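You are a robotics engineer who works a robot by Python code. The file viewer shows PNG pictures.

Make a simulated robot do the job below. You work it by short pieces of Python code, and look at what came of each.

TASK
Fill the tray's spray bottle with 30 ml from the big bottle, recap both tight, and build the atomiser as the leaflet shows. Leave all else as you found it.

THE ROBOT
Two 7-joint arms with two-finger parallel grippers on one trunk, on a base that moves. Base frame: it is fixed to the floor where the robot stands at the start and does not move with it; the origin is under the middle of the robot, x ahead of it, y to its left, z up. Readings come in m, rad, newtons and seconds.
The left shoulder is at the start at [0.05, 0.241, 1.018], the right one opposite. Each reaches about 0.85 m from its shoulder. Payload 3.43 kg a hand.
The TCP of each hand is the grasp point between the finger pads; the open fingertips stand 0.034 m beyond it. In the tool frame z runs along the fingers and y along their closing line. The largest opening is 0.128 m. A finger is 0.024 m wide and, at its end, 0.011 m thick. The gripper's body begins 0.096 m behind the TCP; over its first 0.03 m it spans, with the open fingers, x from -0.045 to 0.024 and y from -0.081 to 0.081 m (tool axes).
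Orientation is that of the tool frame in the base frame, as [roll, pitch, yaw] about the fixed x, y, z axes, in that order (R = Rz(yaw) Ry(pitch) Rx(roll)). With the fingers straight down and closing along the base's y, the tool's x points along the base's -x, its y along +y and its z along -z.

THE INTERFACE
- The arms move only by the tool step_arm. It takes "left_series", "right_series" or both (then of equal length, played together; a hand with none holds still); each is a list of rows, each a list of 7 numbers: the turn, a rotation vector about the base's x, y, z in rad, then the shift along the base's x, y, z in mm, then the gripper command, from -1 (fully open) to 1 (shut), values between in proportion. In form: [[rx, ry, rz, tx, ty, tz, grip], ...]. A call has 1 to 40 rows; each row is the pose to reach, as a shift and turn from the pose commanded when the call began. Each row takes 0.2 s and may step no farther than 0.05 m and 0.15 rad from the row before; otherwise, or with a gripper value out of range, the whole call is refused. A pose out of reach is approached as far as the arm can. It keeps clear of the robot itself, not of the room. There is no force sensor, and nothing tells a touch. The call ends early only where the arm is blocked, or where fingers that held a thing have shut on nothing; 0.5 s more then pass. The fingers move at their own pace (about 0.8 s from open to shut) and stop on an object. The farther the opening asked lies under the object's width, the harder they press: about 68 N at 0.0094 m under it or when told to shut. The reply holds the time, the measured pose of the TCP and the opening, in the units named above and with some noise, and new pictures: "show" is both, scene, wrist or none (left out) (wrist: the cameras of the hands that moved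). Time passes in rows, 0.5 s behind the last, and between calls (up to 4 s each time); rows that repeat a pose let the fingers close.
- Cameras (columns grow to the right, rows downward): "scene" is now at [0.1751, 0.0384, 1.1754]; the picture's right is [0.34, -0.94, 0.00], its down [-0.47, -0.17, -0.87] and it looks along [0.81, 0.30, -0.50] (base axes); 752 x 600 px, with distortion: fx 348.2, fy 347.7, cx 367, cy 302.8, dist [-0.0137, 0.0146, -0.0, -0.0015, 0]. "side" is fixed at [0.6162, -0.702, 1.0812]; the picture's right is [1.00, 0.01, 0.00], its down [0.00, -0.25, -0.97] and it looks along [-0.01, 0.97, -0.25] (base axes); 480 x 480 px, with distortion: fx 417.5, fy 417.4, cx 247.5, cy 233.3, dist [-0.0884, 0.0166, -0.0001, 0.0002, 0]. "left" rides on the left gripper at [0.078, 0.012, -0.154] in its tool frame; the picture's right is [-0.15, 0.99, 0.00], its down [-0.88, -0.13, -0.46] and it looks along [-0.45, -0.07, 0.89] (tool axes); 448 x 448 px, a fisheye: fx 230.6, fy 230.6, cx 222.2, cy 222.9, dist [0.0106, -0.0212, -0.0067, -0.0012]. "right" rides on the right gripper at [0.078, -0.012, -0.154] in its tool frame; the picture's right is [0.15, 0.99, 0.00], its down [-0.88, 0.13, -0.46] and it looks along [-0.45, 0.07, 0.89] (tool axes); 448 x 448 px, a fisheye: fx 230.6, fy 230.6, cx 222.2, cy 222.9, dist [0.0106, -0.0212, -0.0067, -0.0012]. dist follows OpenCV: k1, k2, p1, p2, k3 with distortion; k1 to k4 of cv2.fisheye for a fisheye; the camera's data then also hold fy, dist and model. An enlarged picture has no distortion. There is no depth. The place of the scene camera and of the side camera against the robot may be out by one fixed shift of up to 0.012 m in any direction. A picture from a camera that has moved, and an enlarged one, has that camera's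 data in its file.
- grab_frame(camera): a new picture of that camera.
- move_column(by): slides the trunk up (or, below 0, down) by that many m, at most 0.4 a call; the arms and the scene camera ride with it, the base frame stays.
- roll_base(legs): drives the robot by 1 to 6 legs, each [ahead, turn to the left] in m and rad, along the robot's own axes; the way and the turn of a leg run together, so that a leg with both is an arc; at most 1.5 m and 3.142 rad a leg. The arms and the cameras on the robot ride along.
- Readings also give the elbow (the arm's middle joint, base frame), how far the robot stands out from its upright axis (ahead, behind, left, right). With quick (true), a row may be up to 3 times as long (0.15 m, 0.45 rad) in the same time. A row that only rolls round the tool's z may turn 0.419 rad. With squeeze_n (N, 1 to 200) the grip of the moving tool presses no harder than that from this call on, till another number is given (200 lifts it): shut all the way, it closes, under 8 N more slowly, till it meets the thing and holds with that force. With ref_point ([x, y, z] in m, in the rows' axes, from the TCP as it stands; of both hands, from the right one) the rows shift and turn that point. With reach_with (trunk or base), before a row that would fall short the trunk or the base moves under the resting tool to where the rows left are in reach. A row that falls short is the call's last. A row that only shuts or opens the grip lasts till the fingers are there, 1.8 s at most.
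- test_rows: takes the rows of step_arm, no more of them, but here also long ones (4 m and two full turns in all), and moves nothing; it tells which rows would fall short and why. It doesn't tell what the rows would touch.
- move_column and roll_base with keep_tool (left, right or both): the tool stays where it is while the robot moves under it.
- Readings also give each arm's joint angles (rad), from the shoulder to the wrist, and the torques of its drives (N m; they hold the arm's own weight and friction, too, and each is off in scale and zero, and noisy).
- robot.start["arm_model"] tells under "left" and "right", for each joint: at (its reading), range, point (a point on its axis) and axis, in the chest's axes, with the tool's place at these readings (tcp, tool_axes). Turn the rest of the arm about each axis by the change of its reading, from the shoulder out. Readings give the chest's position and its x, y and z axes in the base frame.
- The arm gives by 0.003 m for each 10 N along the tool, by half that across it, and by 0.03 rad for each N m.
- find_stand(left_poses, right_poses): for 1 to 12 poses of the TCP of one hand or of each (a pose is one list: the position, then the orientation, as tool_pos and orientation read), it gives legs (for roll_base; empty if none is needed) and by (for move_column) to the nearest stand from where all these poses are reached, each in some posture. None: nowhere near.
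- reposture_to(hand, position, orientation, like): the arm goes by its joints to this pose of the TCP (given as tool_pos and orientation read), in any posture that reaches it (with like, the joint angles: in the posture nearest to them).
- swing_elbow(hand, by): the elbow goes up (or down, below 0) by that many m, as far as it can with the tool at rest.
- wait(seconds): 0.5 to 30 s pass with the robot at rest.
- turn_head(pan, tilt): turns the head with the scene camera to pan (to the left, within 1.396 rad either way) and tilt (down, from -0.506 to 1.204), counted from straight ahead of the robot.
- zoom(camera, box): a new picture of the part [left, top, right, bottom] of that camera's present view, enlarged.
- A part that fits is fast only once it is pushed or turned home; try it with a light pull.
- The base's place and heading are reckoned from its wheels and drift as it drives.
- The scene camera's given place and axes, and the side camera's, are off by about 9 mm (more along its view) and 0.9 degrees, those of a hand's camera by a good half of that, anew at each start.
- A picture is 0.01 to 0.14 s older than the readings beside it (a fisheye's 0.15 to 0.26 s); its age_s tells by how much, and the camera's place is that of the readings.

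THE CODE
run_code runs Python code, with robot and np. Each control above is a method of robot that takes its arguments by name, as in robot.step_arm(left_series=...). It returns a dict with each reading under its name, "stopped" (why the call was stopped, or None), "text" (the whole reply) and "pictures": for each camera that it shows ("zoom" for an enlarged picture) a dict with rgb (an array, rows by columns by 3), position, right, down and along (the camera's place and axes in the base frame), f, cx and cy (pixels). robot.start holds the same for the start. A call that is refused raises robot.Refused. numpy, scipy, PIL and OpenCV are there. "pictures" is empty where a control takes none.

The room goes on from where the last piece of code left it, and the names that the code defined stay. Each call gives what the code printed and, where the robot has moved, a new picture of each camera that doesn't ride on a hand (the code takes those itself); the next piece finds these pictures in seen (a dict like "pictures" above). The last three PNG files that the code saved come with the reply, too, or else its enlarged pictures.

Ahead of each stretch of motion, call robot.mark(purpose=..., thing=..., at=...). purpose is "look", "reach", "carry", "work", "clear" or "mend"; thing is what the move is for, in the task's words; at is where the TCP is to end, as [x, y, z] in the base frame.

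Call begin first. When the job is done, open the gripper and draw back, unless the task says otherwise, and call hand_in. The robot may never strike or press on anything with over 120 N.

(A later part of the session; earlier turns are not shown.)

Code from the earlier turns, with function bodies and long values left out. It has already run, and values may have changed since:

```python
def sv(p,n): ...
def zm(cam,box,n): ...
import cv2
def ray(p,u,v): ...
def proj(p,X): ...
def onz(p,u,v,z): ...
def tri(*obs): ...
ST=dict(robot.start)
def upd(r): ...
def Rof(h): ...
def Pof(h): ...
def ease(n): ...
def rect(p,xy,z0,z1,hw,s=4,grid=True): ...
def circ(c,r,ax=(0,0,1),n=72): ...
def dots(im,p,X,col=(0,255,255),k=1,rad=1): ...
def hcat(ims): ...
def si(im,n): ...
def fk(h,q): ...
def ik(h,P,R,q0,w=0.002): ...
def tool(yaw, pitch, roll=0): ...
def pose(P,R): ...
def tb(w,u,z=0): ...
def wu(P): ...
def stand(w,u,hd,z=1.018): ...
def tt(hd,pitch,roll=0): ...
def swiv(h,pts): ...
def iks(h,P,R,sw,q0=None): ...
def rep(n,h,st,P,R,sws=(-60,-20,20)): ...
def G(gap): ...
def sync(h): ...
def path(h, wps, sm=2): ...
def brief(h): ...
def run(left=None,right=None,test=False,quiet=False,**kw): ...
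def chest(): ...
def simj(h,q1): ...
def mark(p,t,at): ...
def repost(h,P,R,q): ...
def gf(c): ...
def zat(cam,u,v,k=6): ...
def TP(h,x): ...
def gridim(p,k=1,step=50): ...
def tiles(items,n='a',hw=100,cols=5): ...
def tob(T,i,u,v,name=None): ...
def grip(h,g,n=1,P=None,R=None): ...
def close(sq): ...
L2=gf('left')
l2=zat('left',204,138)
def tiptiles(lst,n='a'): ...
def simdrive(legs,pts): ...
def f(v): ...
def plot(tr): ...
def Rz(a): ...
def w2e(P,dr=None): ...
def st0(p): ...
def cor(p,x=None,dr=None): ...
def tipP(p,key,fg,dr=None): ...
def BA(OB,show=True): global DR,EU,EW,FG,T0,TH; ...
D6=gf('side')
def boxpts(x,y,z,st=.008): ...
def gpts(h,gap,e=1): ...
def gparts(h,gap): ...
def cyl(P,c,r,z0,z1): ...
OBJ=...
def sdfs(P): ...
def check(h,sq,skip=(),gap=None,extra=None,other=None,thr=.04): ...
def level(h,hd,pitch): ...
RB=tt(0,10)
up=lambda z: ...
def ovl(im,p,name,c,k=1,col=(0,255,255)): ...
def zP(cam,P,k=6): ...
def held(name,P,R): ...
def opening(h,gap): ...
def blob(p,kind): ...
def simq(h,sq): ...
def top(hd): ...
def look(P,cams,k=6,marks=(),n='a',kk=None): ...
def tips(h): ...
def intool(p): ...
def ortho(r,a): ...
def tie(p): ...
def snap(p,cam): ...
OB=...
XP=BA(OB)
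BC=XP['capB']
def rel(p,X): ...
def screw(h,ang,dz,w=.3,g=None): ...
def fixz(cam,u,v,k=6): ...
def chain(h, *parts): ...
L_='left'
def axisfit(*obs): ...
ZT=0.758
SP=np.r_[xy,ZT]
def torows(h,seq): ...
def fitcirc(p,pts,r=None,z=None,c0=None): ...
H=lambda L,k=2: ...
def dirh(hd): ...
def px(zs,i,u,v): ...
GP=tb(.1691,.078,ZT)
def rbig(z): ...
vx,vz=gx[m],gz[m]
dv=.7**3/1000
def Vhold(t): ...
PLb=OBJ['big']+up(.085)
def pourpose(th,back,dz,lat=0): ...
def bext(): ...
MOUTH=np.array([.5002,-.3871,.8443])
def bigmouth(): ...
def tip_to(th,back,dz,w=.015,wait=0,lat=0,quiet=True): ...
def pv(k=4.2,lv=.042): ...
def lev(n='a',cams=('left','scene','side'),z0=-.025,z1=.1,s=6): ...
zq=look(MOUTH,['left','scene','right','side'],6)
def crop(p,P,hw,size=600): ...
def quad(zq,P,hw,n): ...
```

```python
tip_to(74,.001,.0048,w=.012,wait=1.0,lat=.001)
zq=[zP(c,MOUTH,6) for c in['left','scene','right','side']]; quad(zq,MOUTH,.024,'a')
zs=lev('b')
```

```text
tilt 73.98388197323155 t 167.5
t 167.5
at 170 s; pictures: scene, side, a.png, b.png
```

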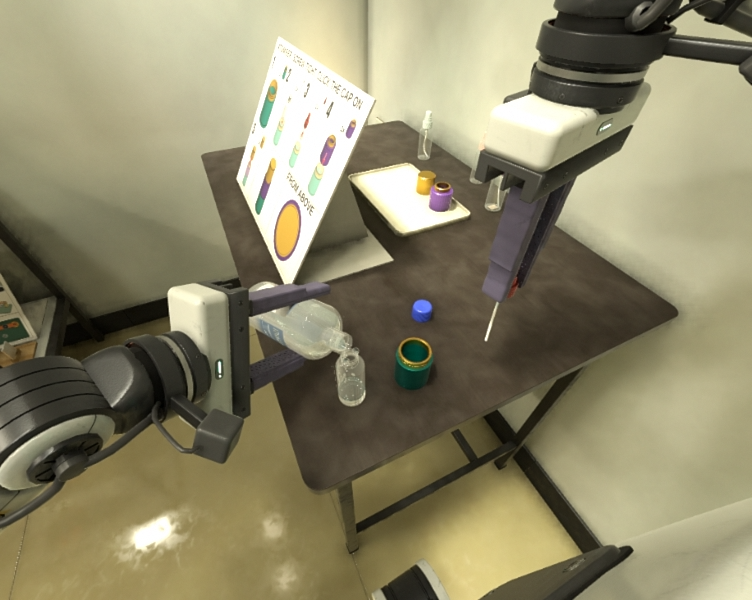

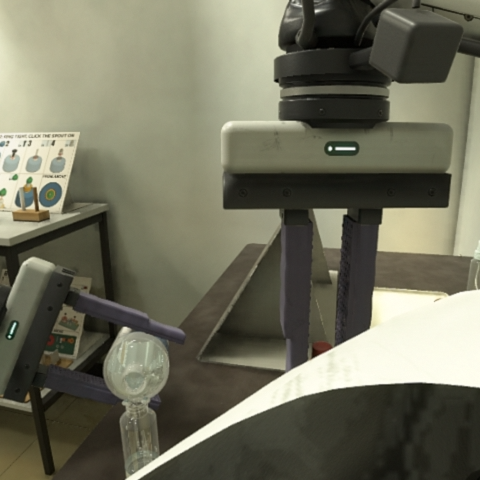

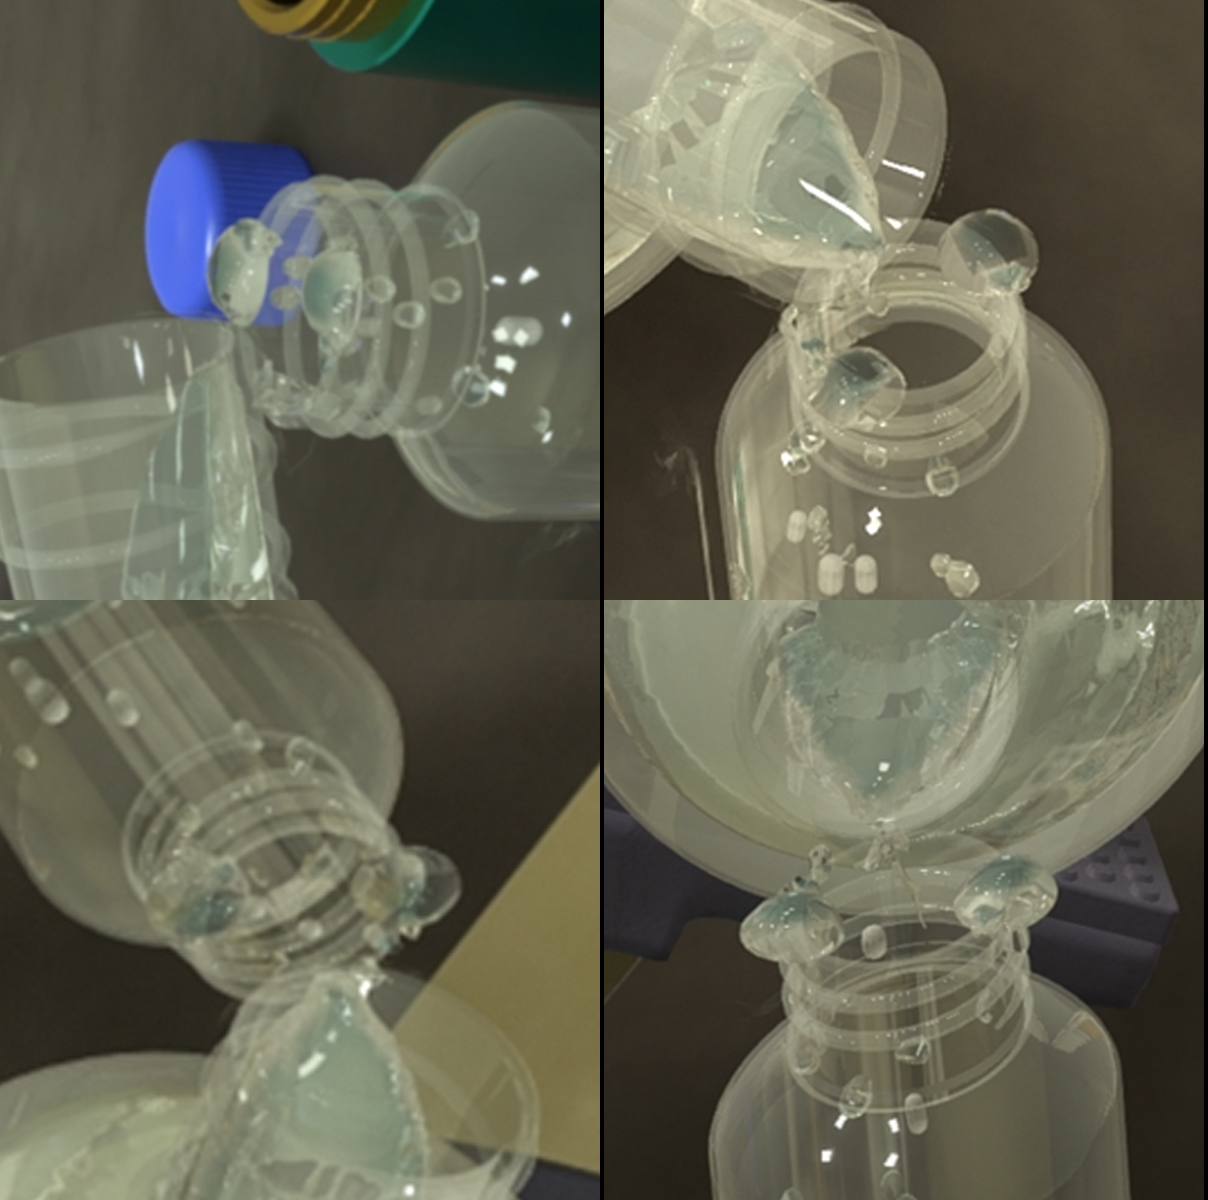

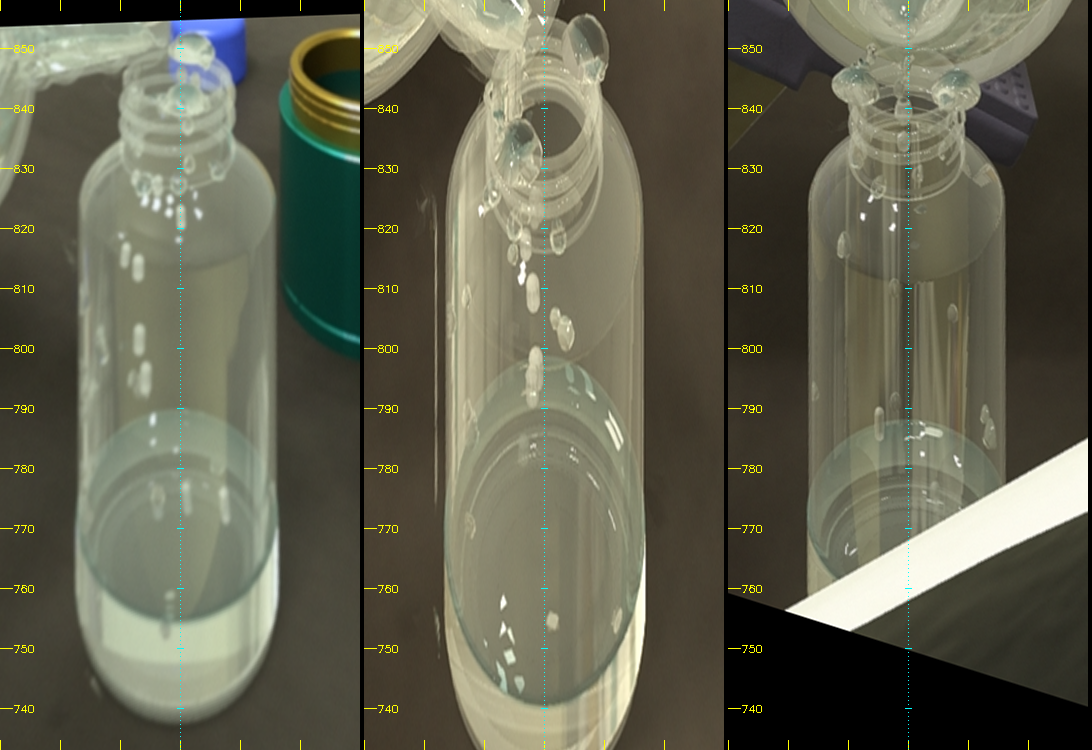

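```python
tip_to(74.7,.001,.0048,w=.006,wait=0,lat=.0013)
zq=[zP(c,MOUTH,6) for c in['left','scene','right','side']]; quad(zq,MOUTH,.024,'a')
zs=lev('b')
```

```text
tilt 74.57648155681834 t 174.7
t 174.7
at 177 s; pictures: scene, side, a.png, b.png
```

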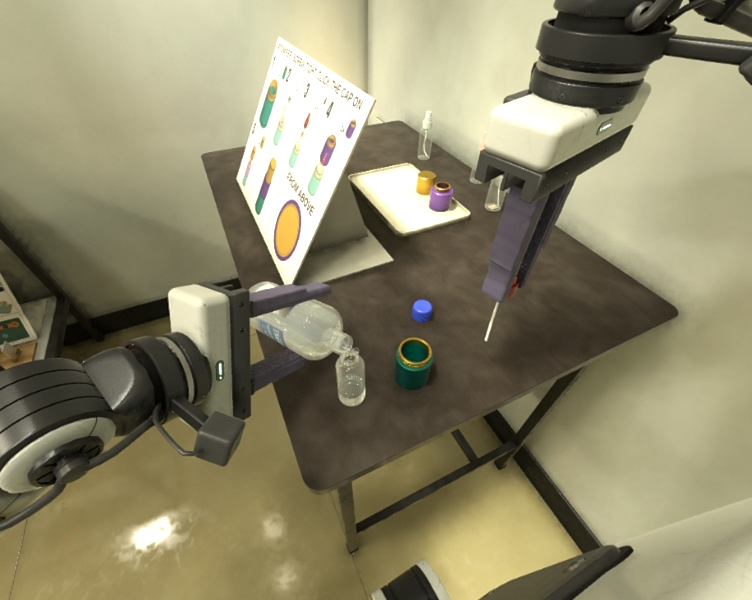

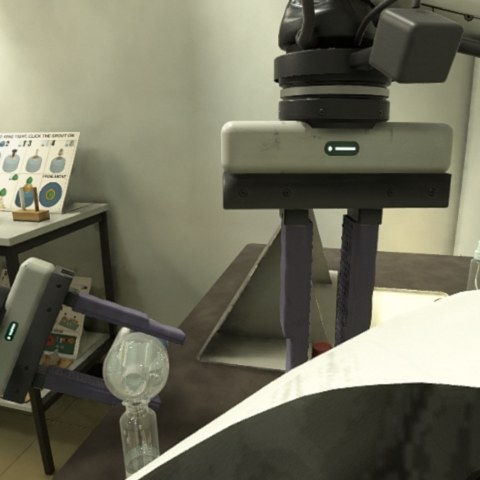

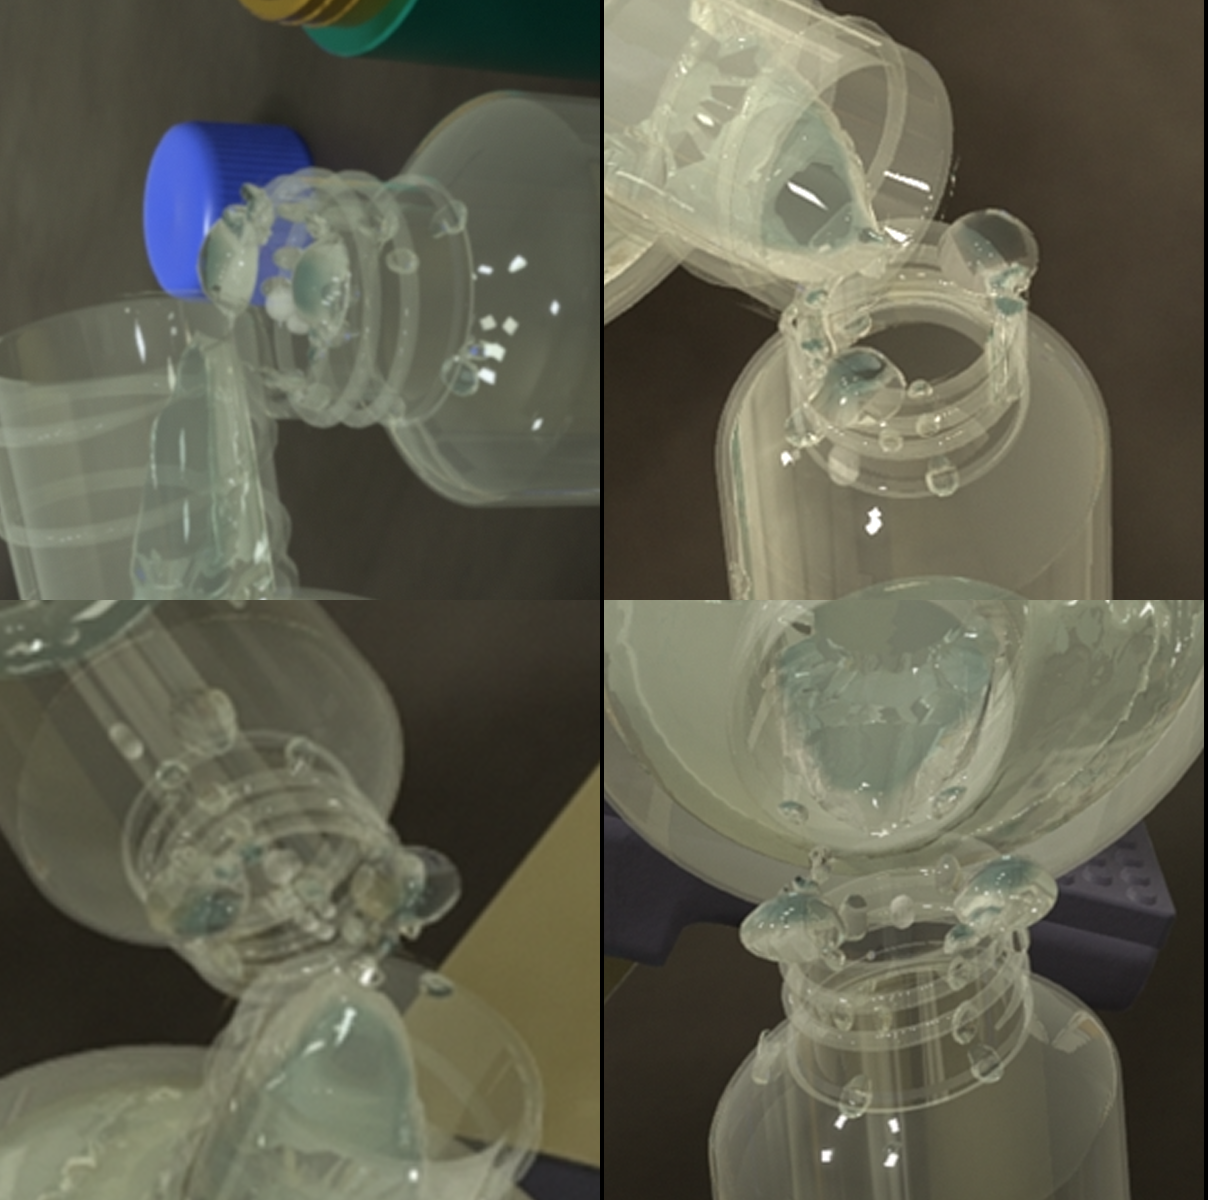

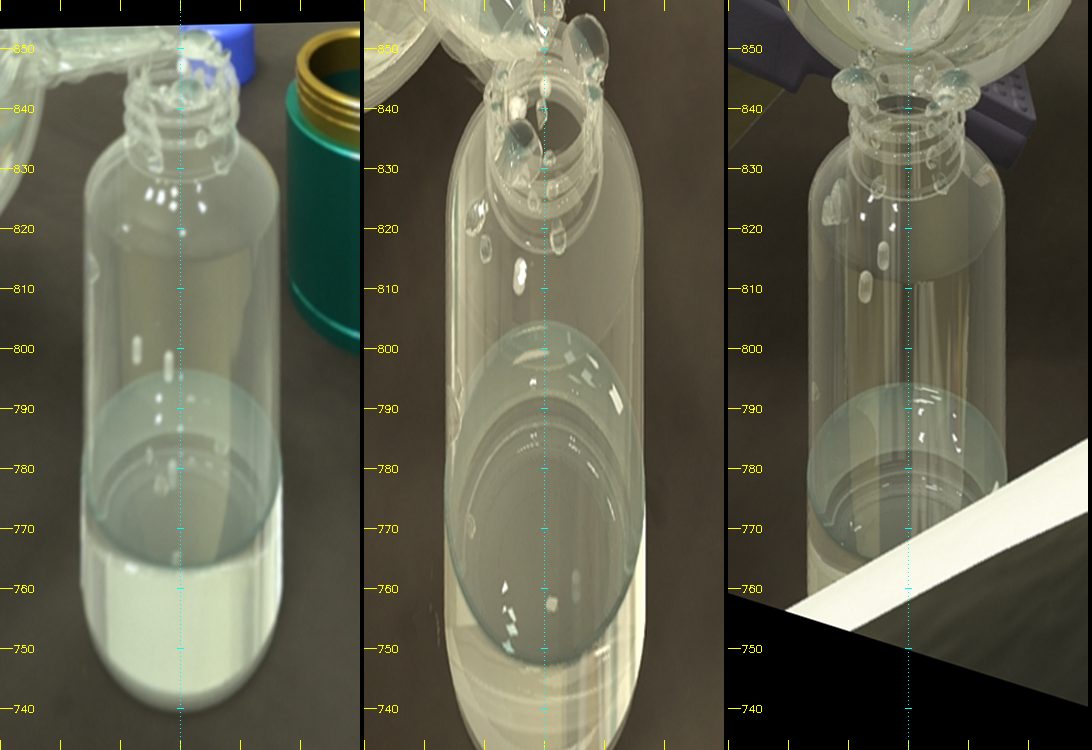

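```python
tip_to(75.5,.0015,.0048,w=.006,wait=0,lat=.0016)
zq=[zP(c,MOUTH,6) for c in['left','scene','right','side']]; quad(zq,MOUTH,.024,'a')
zs=lev('b')
```

```text
tilt 75.3321744821893 t 182.2
t 182.2
at 184 s; pictures: scene, side, a.png, b.png
```

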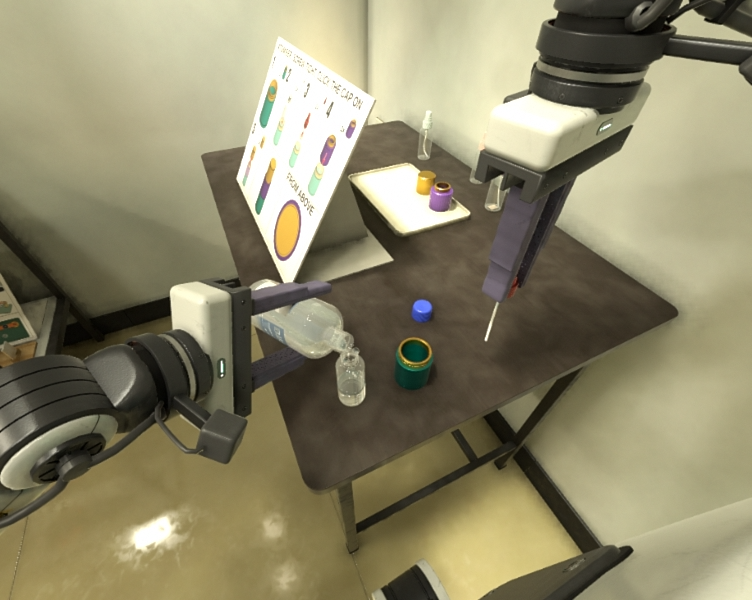

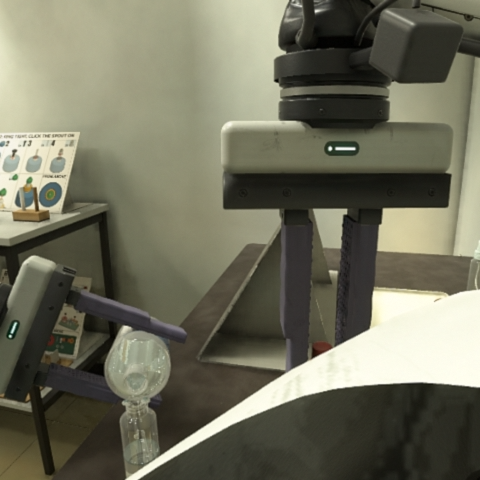

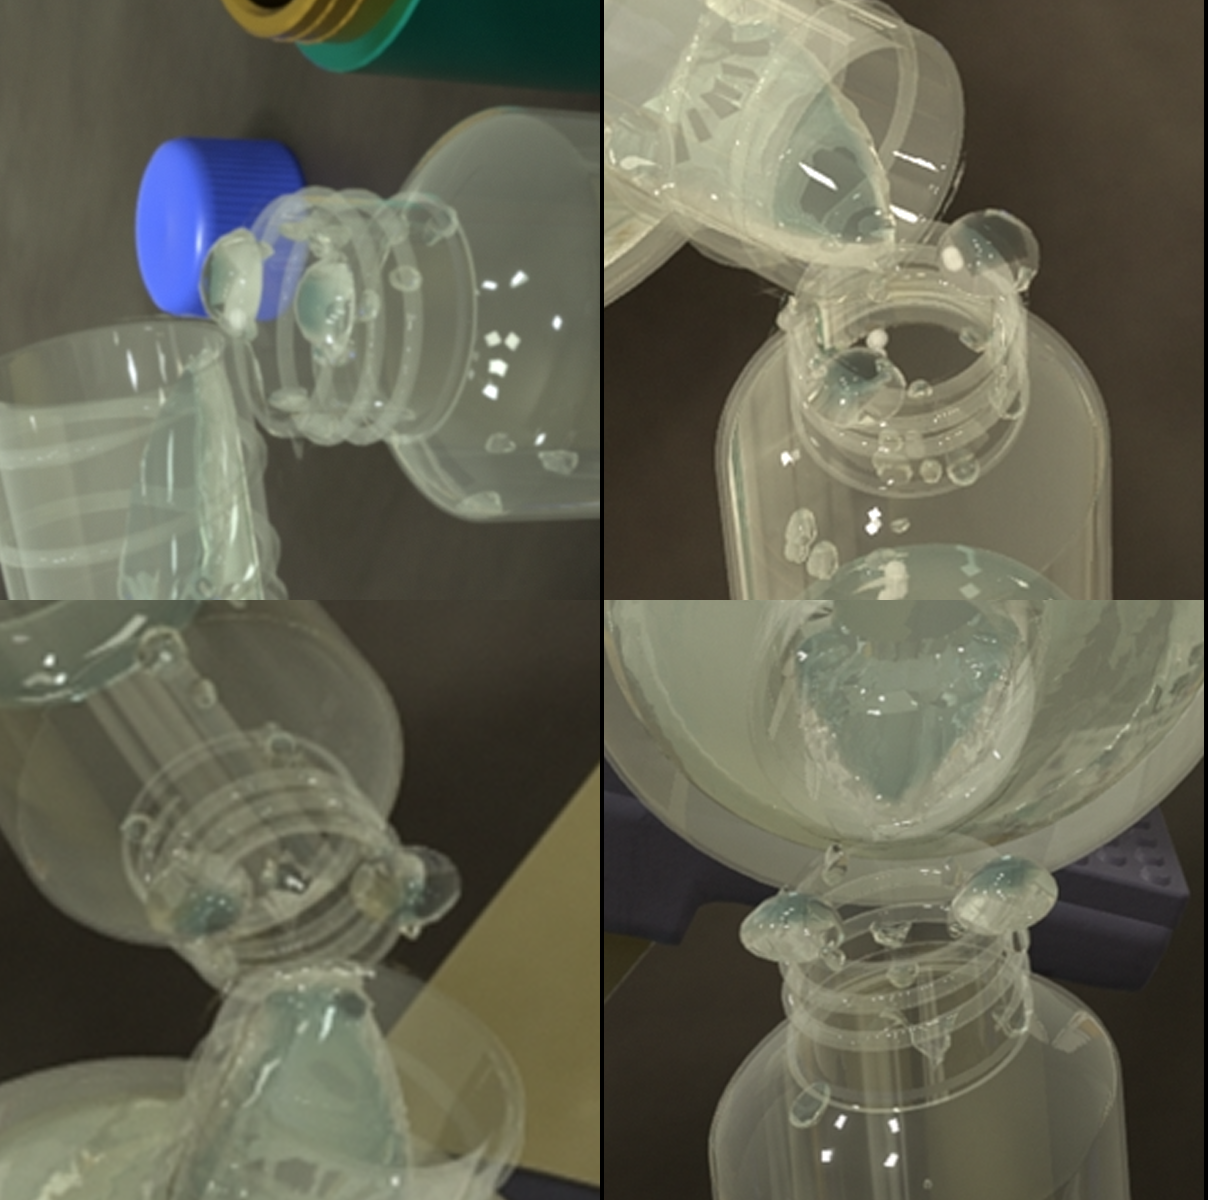

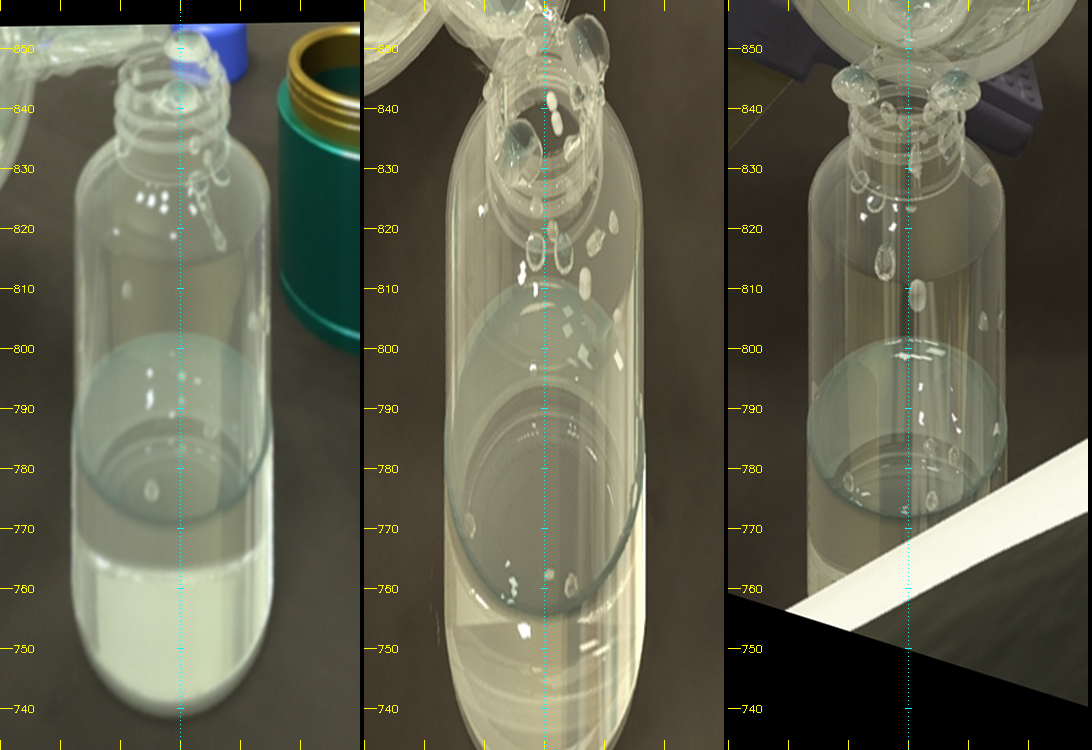

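```python
def level(p,lo=.775,hi=.812):
    q=cor(p); im=cv2.GaussianBlur(p['rgb'].astype(np.float32),(0,0),.8); g=im[...,1]-im[...,0]
    d=MOUTH[:2]-q['position'][:2]; a0=np.arctan2(d[1],d[0]); t=a0+np.radians(np.linspace(-60,60,41)); Z=np.arange(lo,hi,.0002); sc=[]
    for z in Z:
        def smp(zz):
            uv=proj(q,np.c_[MOUTH[0]+.0164*np.cos(t),MOUTH[1]+.0164*np.sin(t),np.full(len(t),zz)]).astype(np.float32); return cv2.remap(g,uv[None,:,0],uv[None,:,1],cv2.INTER_LINEAR).mean()
        sc.append(smp(z-.0006)-smp(z+.0006))
    return Z[int(np.argmax(sc))]
print('check',level(zs[2]))
uvS=proj(cor(D6),SP+up(.04))[0]
tip_to(76.0,.0015,.0048,w=.006,wait=0,lat=.0016); t0=ST['time']
for i in range(14):
    z=level(zat('side',*uvS,4.3)); print(ST['time'],round(z,4))
    if z>=.7980 or ST['time']-t0>8: break
    upd(robot.wait(seconds=.5))
tip_to(72,.001,.0058,w=.03,wait=1.5,lat=.0014)
zq=[zP(c,MOUTH,6) for c in['left','scene','right','side']]; quad(zq,MOUTH,.024,'a')
zs=lev('b'); print(level(zs[2]),level(zs[0]),level(zs[1]))
```

```text
check 0.7879999999999986
tilt 75.85923954828495 t 185.7
185.7 0.7892
186.4 0.7908
187.1 0.7918
187.8 0.7928
188.5 0.7934
189.2 0.7944
189.9 0.795
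190.6 0.7958
191.3 0.7966
191.9 0.7954
192.4 0.795
193.0 0.7948
193.5 0.7948
194.0 0.7948
tilt 72.20632034246101 t 196.9
t 196.9
0.7949999999999978 0.7977999999999975 0.793199999999998
at 197 s; pictures: scene, side, a.png, b.png
```

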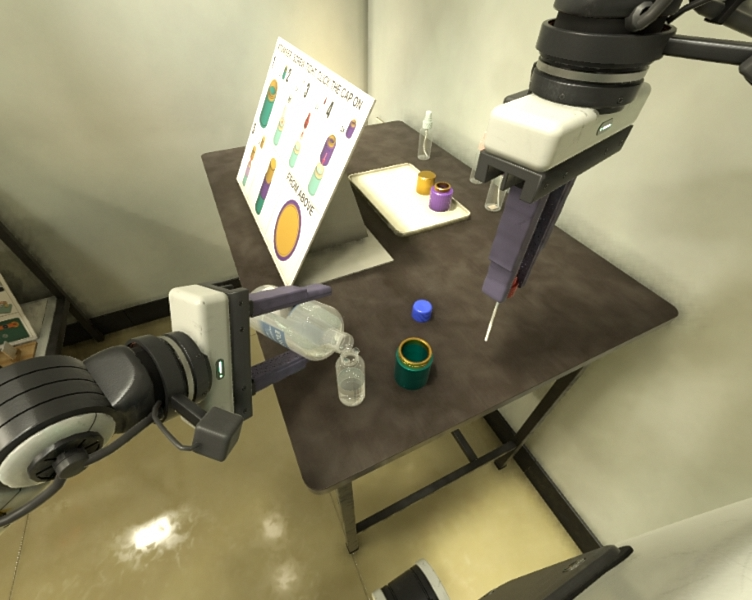

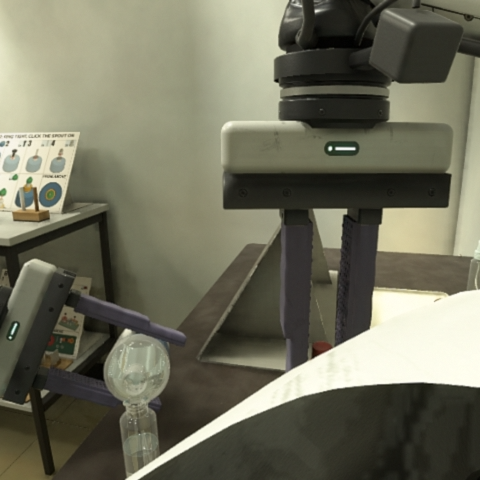

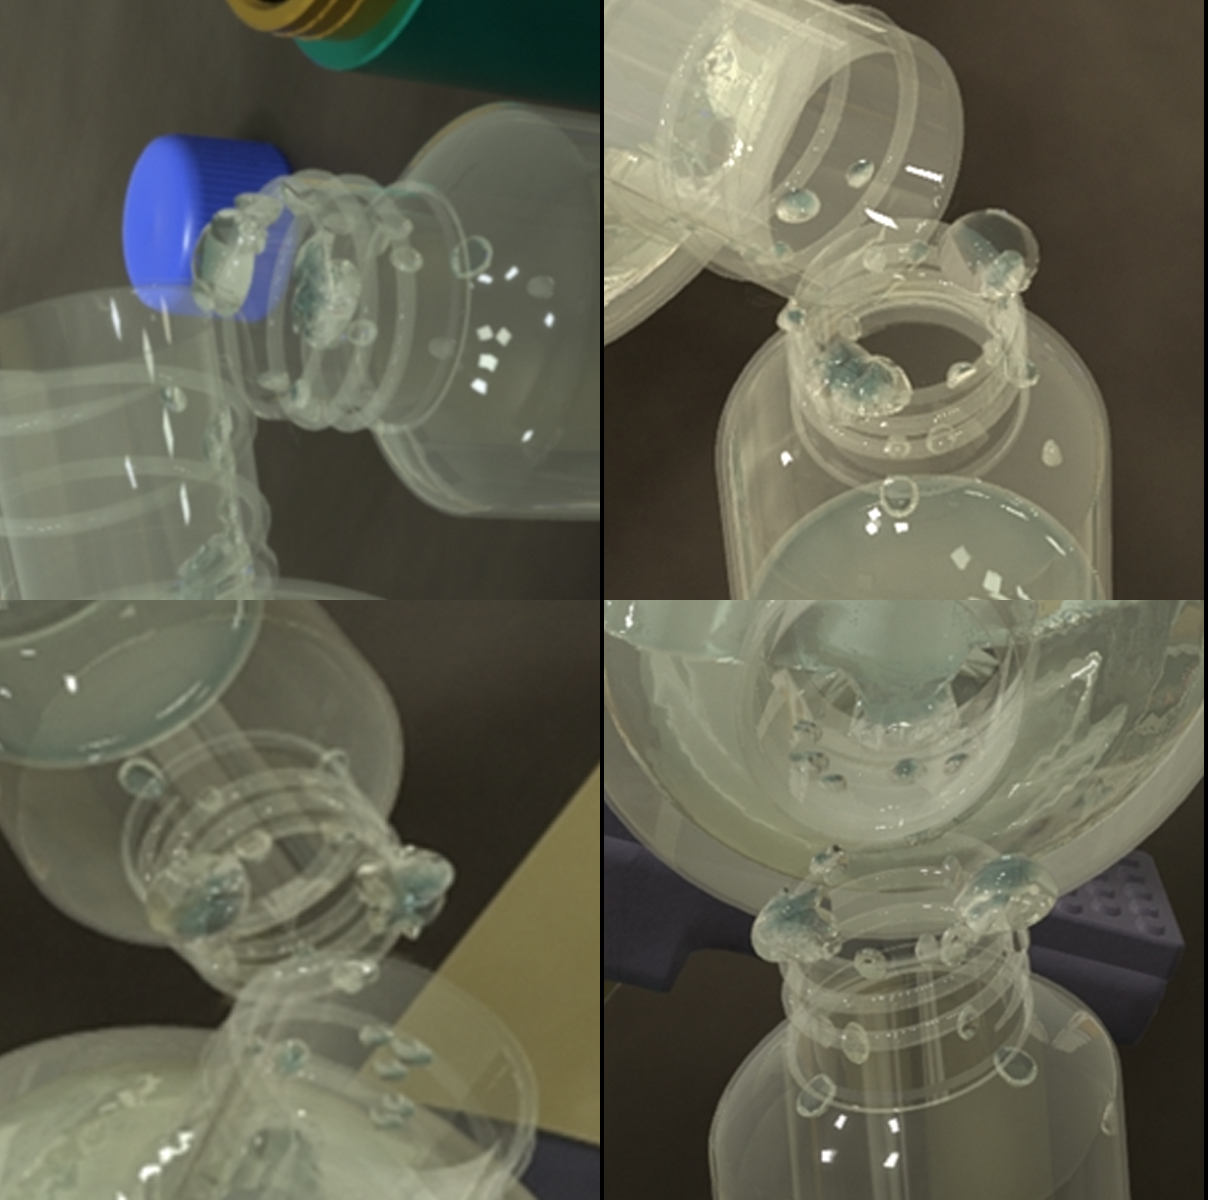

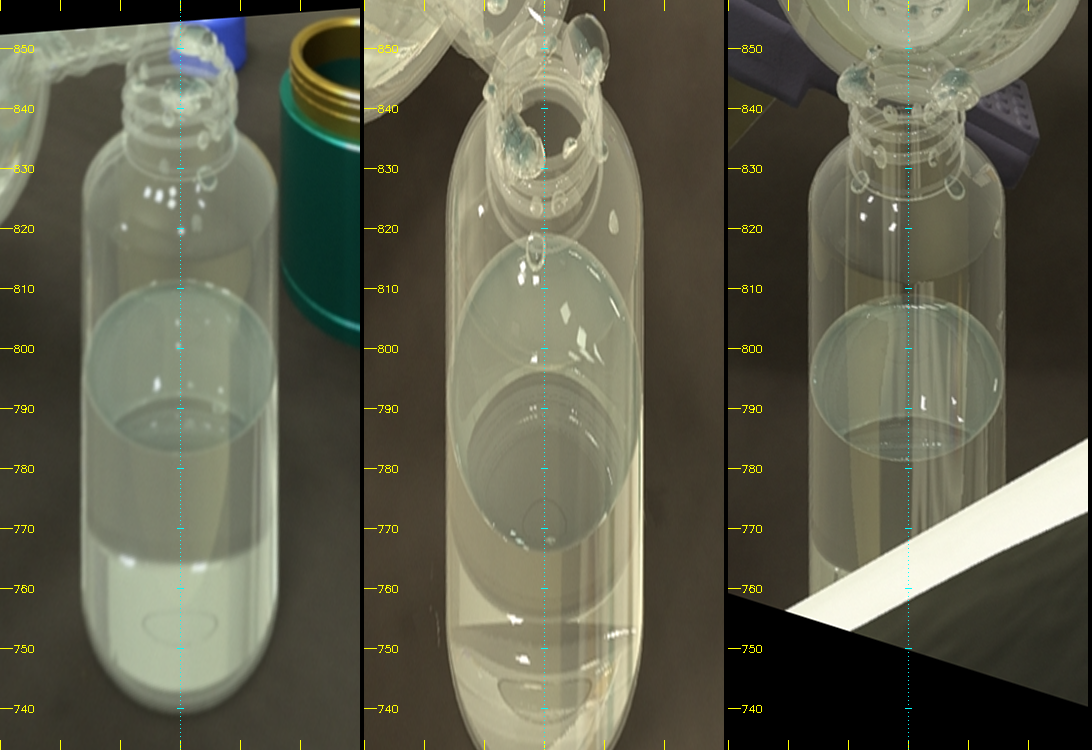

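```python
def Vfront(t,f): t=np.radians(t); return ((vz-.161+f)*np.cos(t)-(vx-.0098)*np.sin(t)<0).sum()*dv
print('before',Vfront(65.9,.020),Vfront(69.45,.011),'now',Vfront(72.1,.0196),'stop at 76',Vfront(75.95,-.002))
xy=np.r_[MOUTH[:2],0]
zl=zP('left',SP+up(.018),6); zr_=zP('right',SP+up(.03),6); zs_=zP('scene',SP+up(.03),6)
si(hcat([rect(cor(zl),xy,ZT-.025,ZT+.06,.022,10),rect(cor(zr_),xy,ZT-.04,ZT+.11,.022,6),gridim(zs_,1.4)[:,250:800]]),'a')
def zedge(p,zapp,s):
    o=cor(p)['position']; D=np.linalg.norm(xy[:2]-o[:2]); return o[2]+(zapp-o[2])*(D+s)/D
for p,far,near in((zs[0],.8117,.7828),(zs[1],.819,.7662),(zs[2],.8088,.7812)): print(p['cam'],zedge(p,far,.0158),zedge(p,near,-.0158))
print('bottom',[zedge(zs[0],.739,-r) for r in(.014,.015,.016)])
```

```text
before 323.87637799999993 324.38573299999996 now 292.62907799999994 stop at 76 299.2033589999999
left 0.7989504759932882 0.7989252810184355
scene 0.794872360552318 0.7941247875959634
side 0.7958027733515192 0.7955085172829606
bottom [np.float64(0.7578215647576715), np.float64(0.7591659622403624), np.float64(0.7605103597230531)]
at 197 s; pictures: a.png
```

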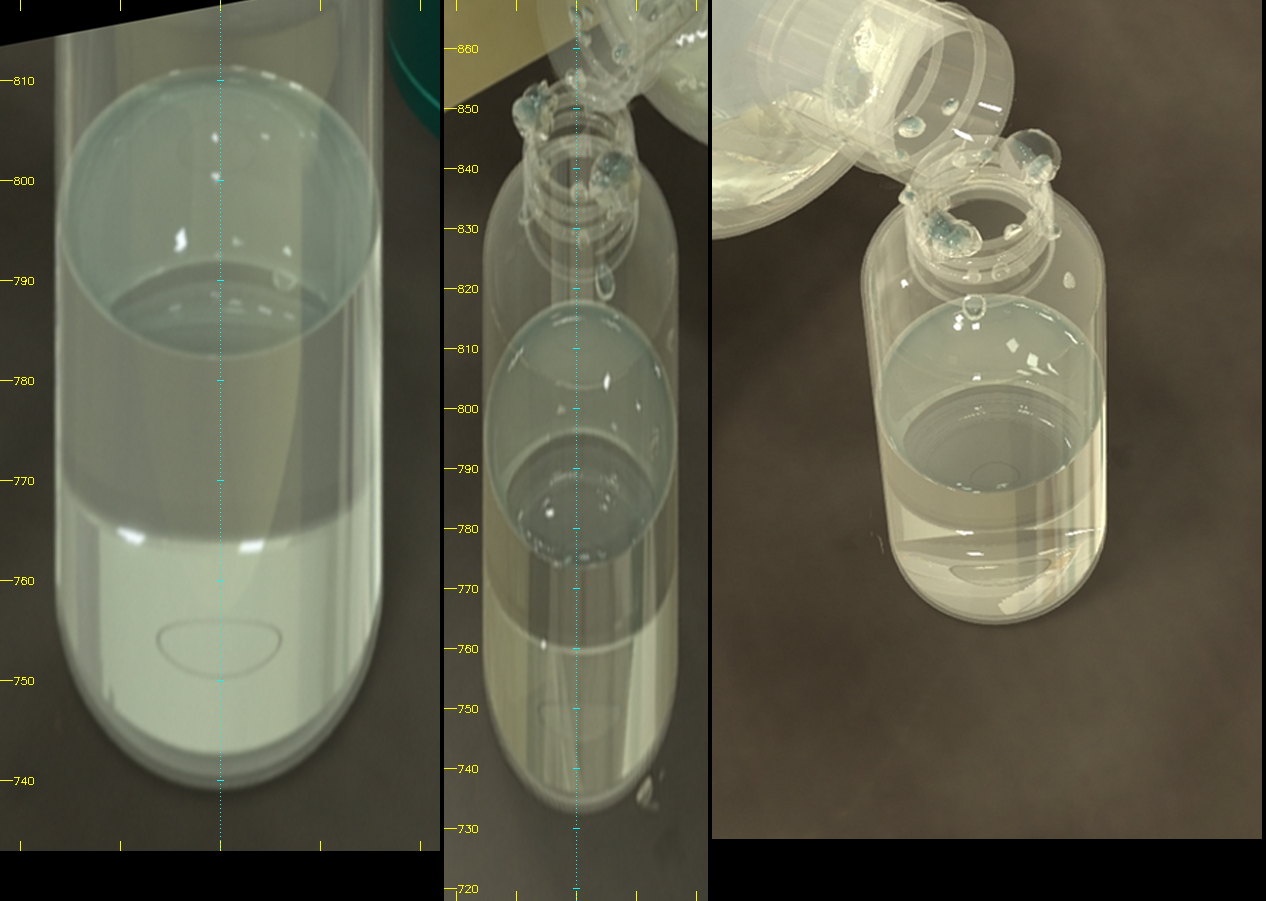

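```python
zsm=zs
wps=[(*pourpose(64,.003,.017),None,.006,.04),(*pourpose(56,.009,.034),None,.012,.06),(*pourpose(45,.028,.058),None,.02,.08),(*pourpose(32,.048,.08),None,.02,.08),(*pourpose(18,.07,.095),None,.02,.08),(PLb+up(.02),RB,None,.02,.08),(PLb+up(.004),None,None,.008),(PLb-up(.001),None,None,.003)]
s=path(L_,wps,sm=3); check(L_,s[:-4],skip=['big'],gap=.0634,extra=bext())
mark('carry','big bottle',PLb)
run(left=s); upd(robot.wait(seconds=2))
zb2=[zP(c,OBJ['big']+up(.125),k) for c,k in(('left',3.5),('side',5),('scene',5))]
si(hcat([rect(cor(p),OBJ['big'],.83,.93,.036,7) for p in zb2]),'a')
old=[l2]+[o[0] for o in OB if o[1]=='capB' and o[0]['cam'] in('scene','side')][::-1]
si(hcat([rect(cor(tie(L2)),XP['cap2'],.83,.93,.036,7)]+[rect(cor(p),BC,.83,.93,.036,7) for p in old[1:]]),'b')
```

```text
left 21 {'table': (0.0093, 20), 'spray': (0.0017, 0)}
left P [ 0.5327 -0.2853  0.8433] wu [0.0993 0.1893] err mm [-0.8  0.4  1.3] rot err [0.005 0.    0.004] gap 0.063
   q [0.717, 0.152, -0.738, 1.491, -1.454, 1.0, -1.009] tq [12.0, -1.73, 4.26, 5.32, 0.8, -0.42, 0.06] elbow [-0.307 -0.036] 0.7973 chest z 1.0193 t 201.9
at 204 s; pictures: scene, side, a.png, b.png
```

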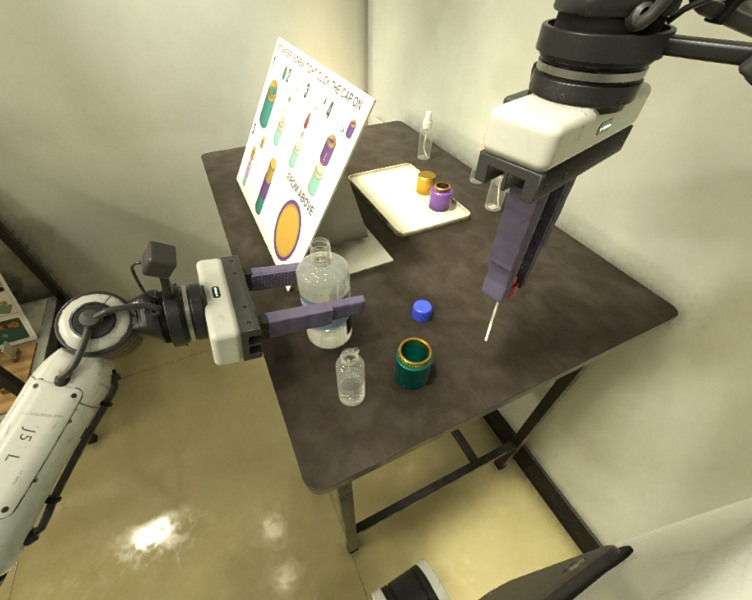

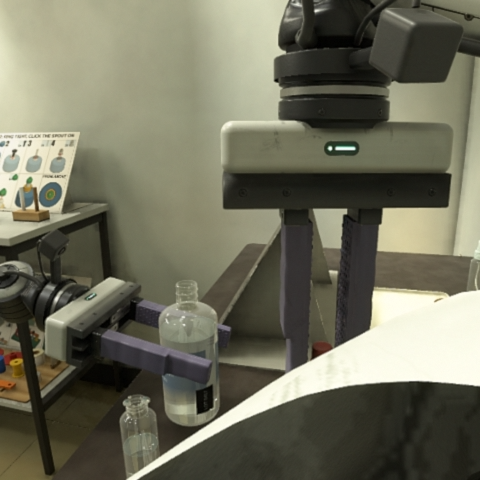

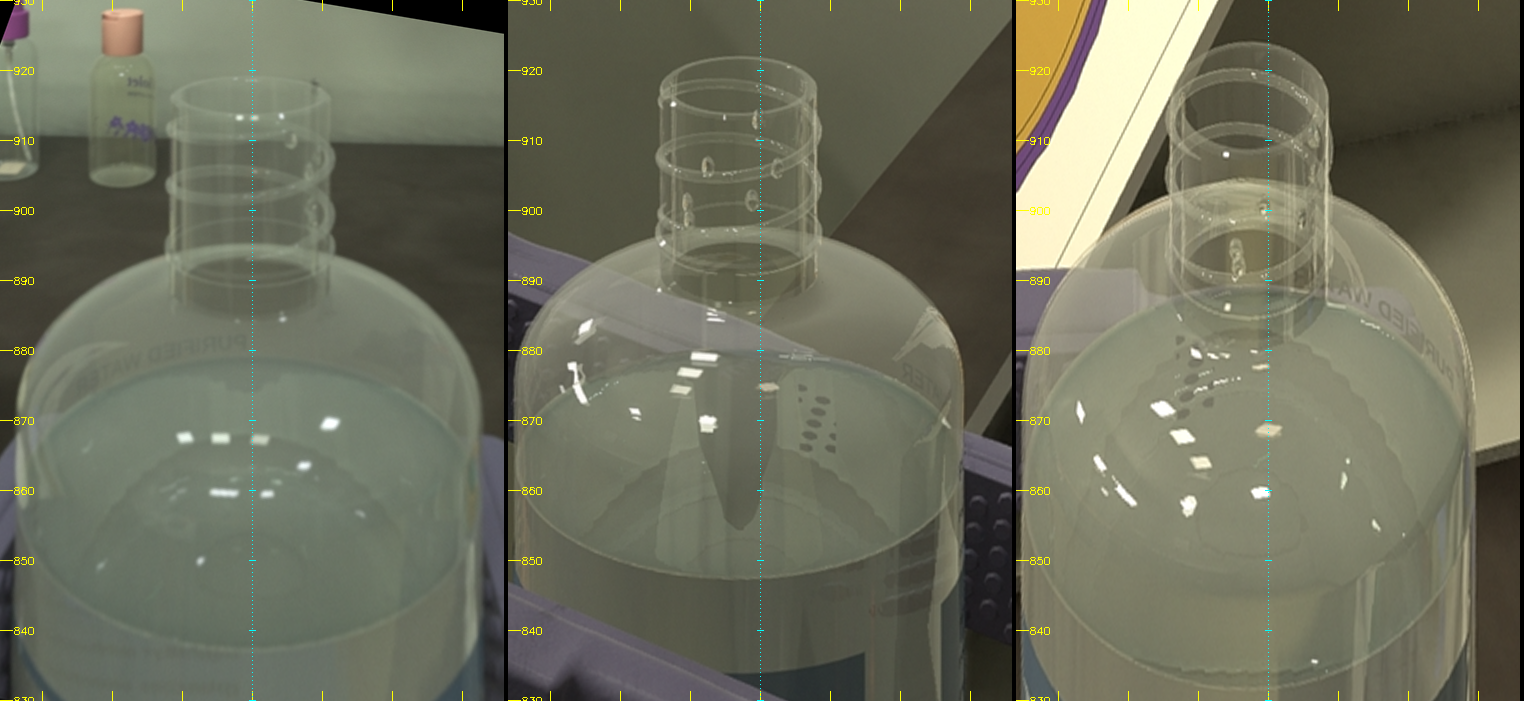

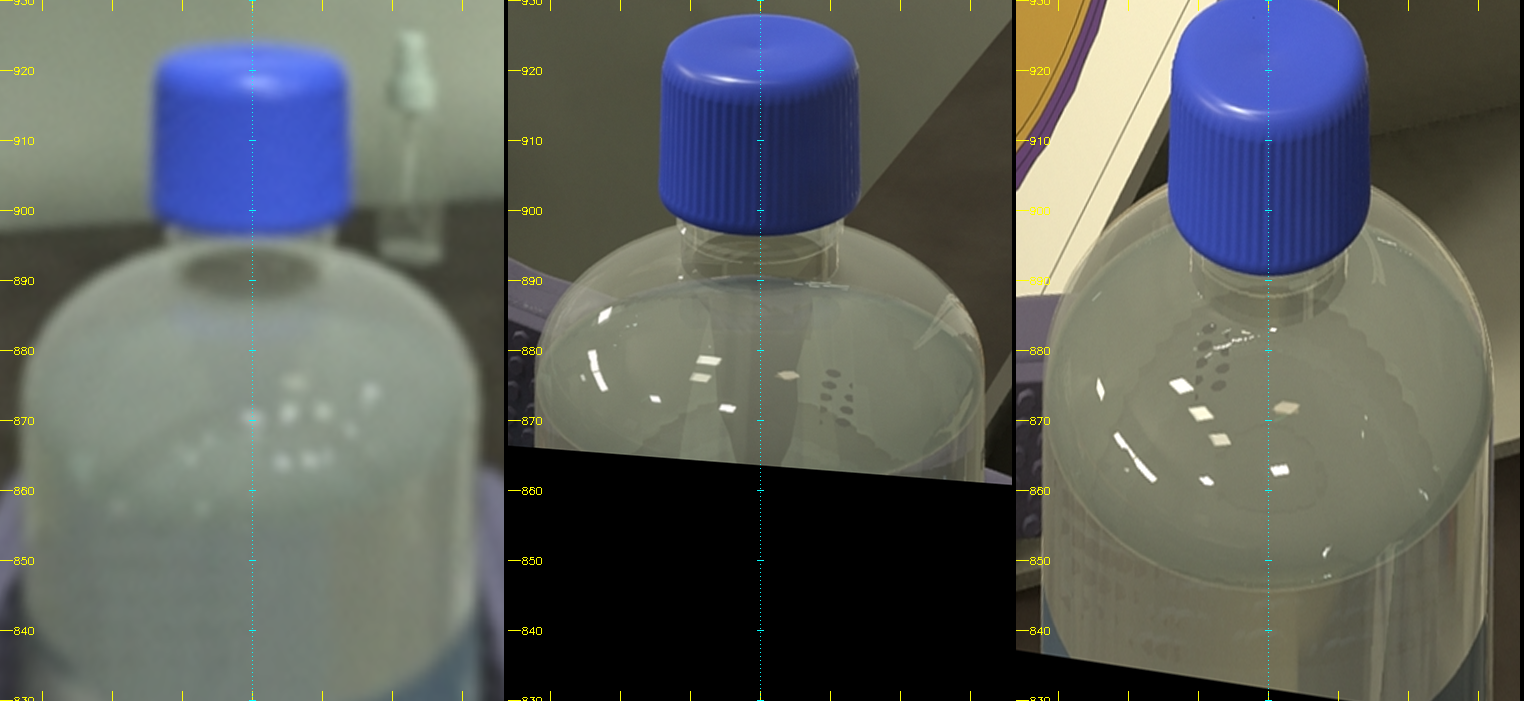

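```python
OBJ['big']=OBJ['big']-dirh(0)*.0028
RH=tt(0,0); SP=np.r_[MOUTH[:2],ZT]; HS=.063; PLh=SP+up(HS)-.018*RH[:,2]
sl=chain(L_,lambda:grip(L_,G(.088)),lambda:path(L_,[(tb(.008,.189,.845),None,None,.025),(tb(-.002,.10,.825),tt(0,2),G(.06),.035),(PLh-.045*RH[:,2],RH,G(.054),.025),(PLh,None,None,.016)],sm=2))
check(L_,sl); run(left=sl,test=True)
check(L_,[(GP+up(HS+z)-.018*RH[:,2],RH,1) for z in(.003,.03,.065)],gap=.032,skip=['spray'])
mark('reach','spray bottle',PLh)
run(left=sl)
zq=look(SP+up(.06),['left','scene','right'],4,[np.vstack([circ(MOUTH,.009,n=16),circ(SP+up(.0385),.0158,n=24)]),tips(L_)])
```

```text
left 14 {'leaflet': (0.0385, 0), 'spray': (0.0106, 12), 'big': (0.012, 2), 'table': (0.039, 13)}
14 every row is in reach
left 3 {'table': (0.019, 0), 'green': (0.0, 0), 'big': (0.0198, 0)}
left P [ 0.4827 -0.3844  0.8201] wu [0.0697 0.0823] err mm [ 0.2 -0.8 -0.9] rot err [-0.002 -0.002  0.001] gap 0.0563
   q [0.328, 0.295, -0.677, 1.857, -1.389, 0.908, -1.138] tq [7.91, -1.2, 3.22, 5.71, 0.71, -0.49, 0.08] elbow [-0.35  -0.139] 0.7443 chest z 1.0191 t 207.5
at 208 s; pictures: scene, side, a.png
```

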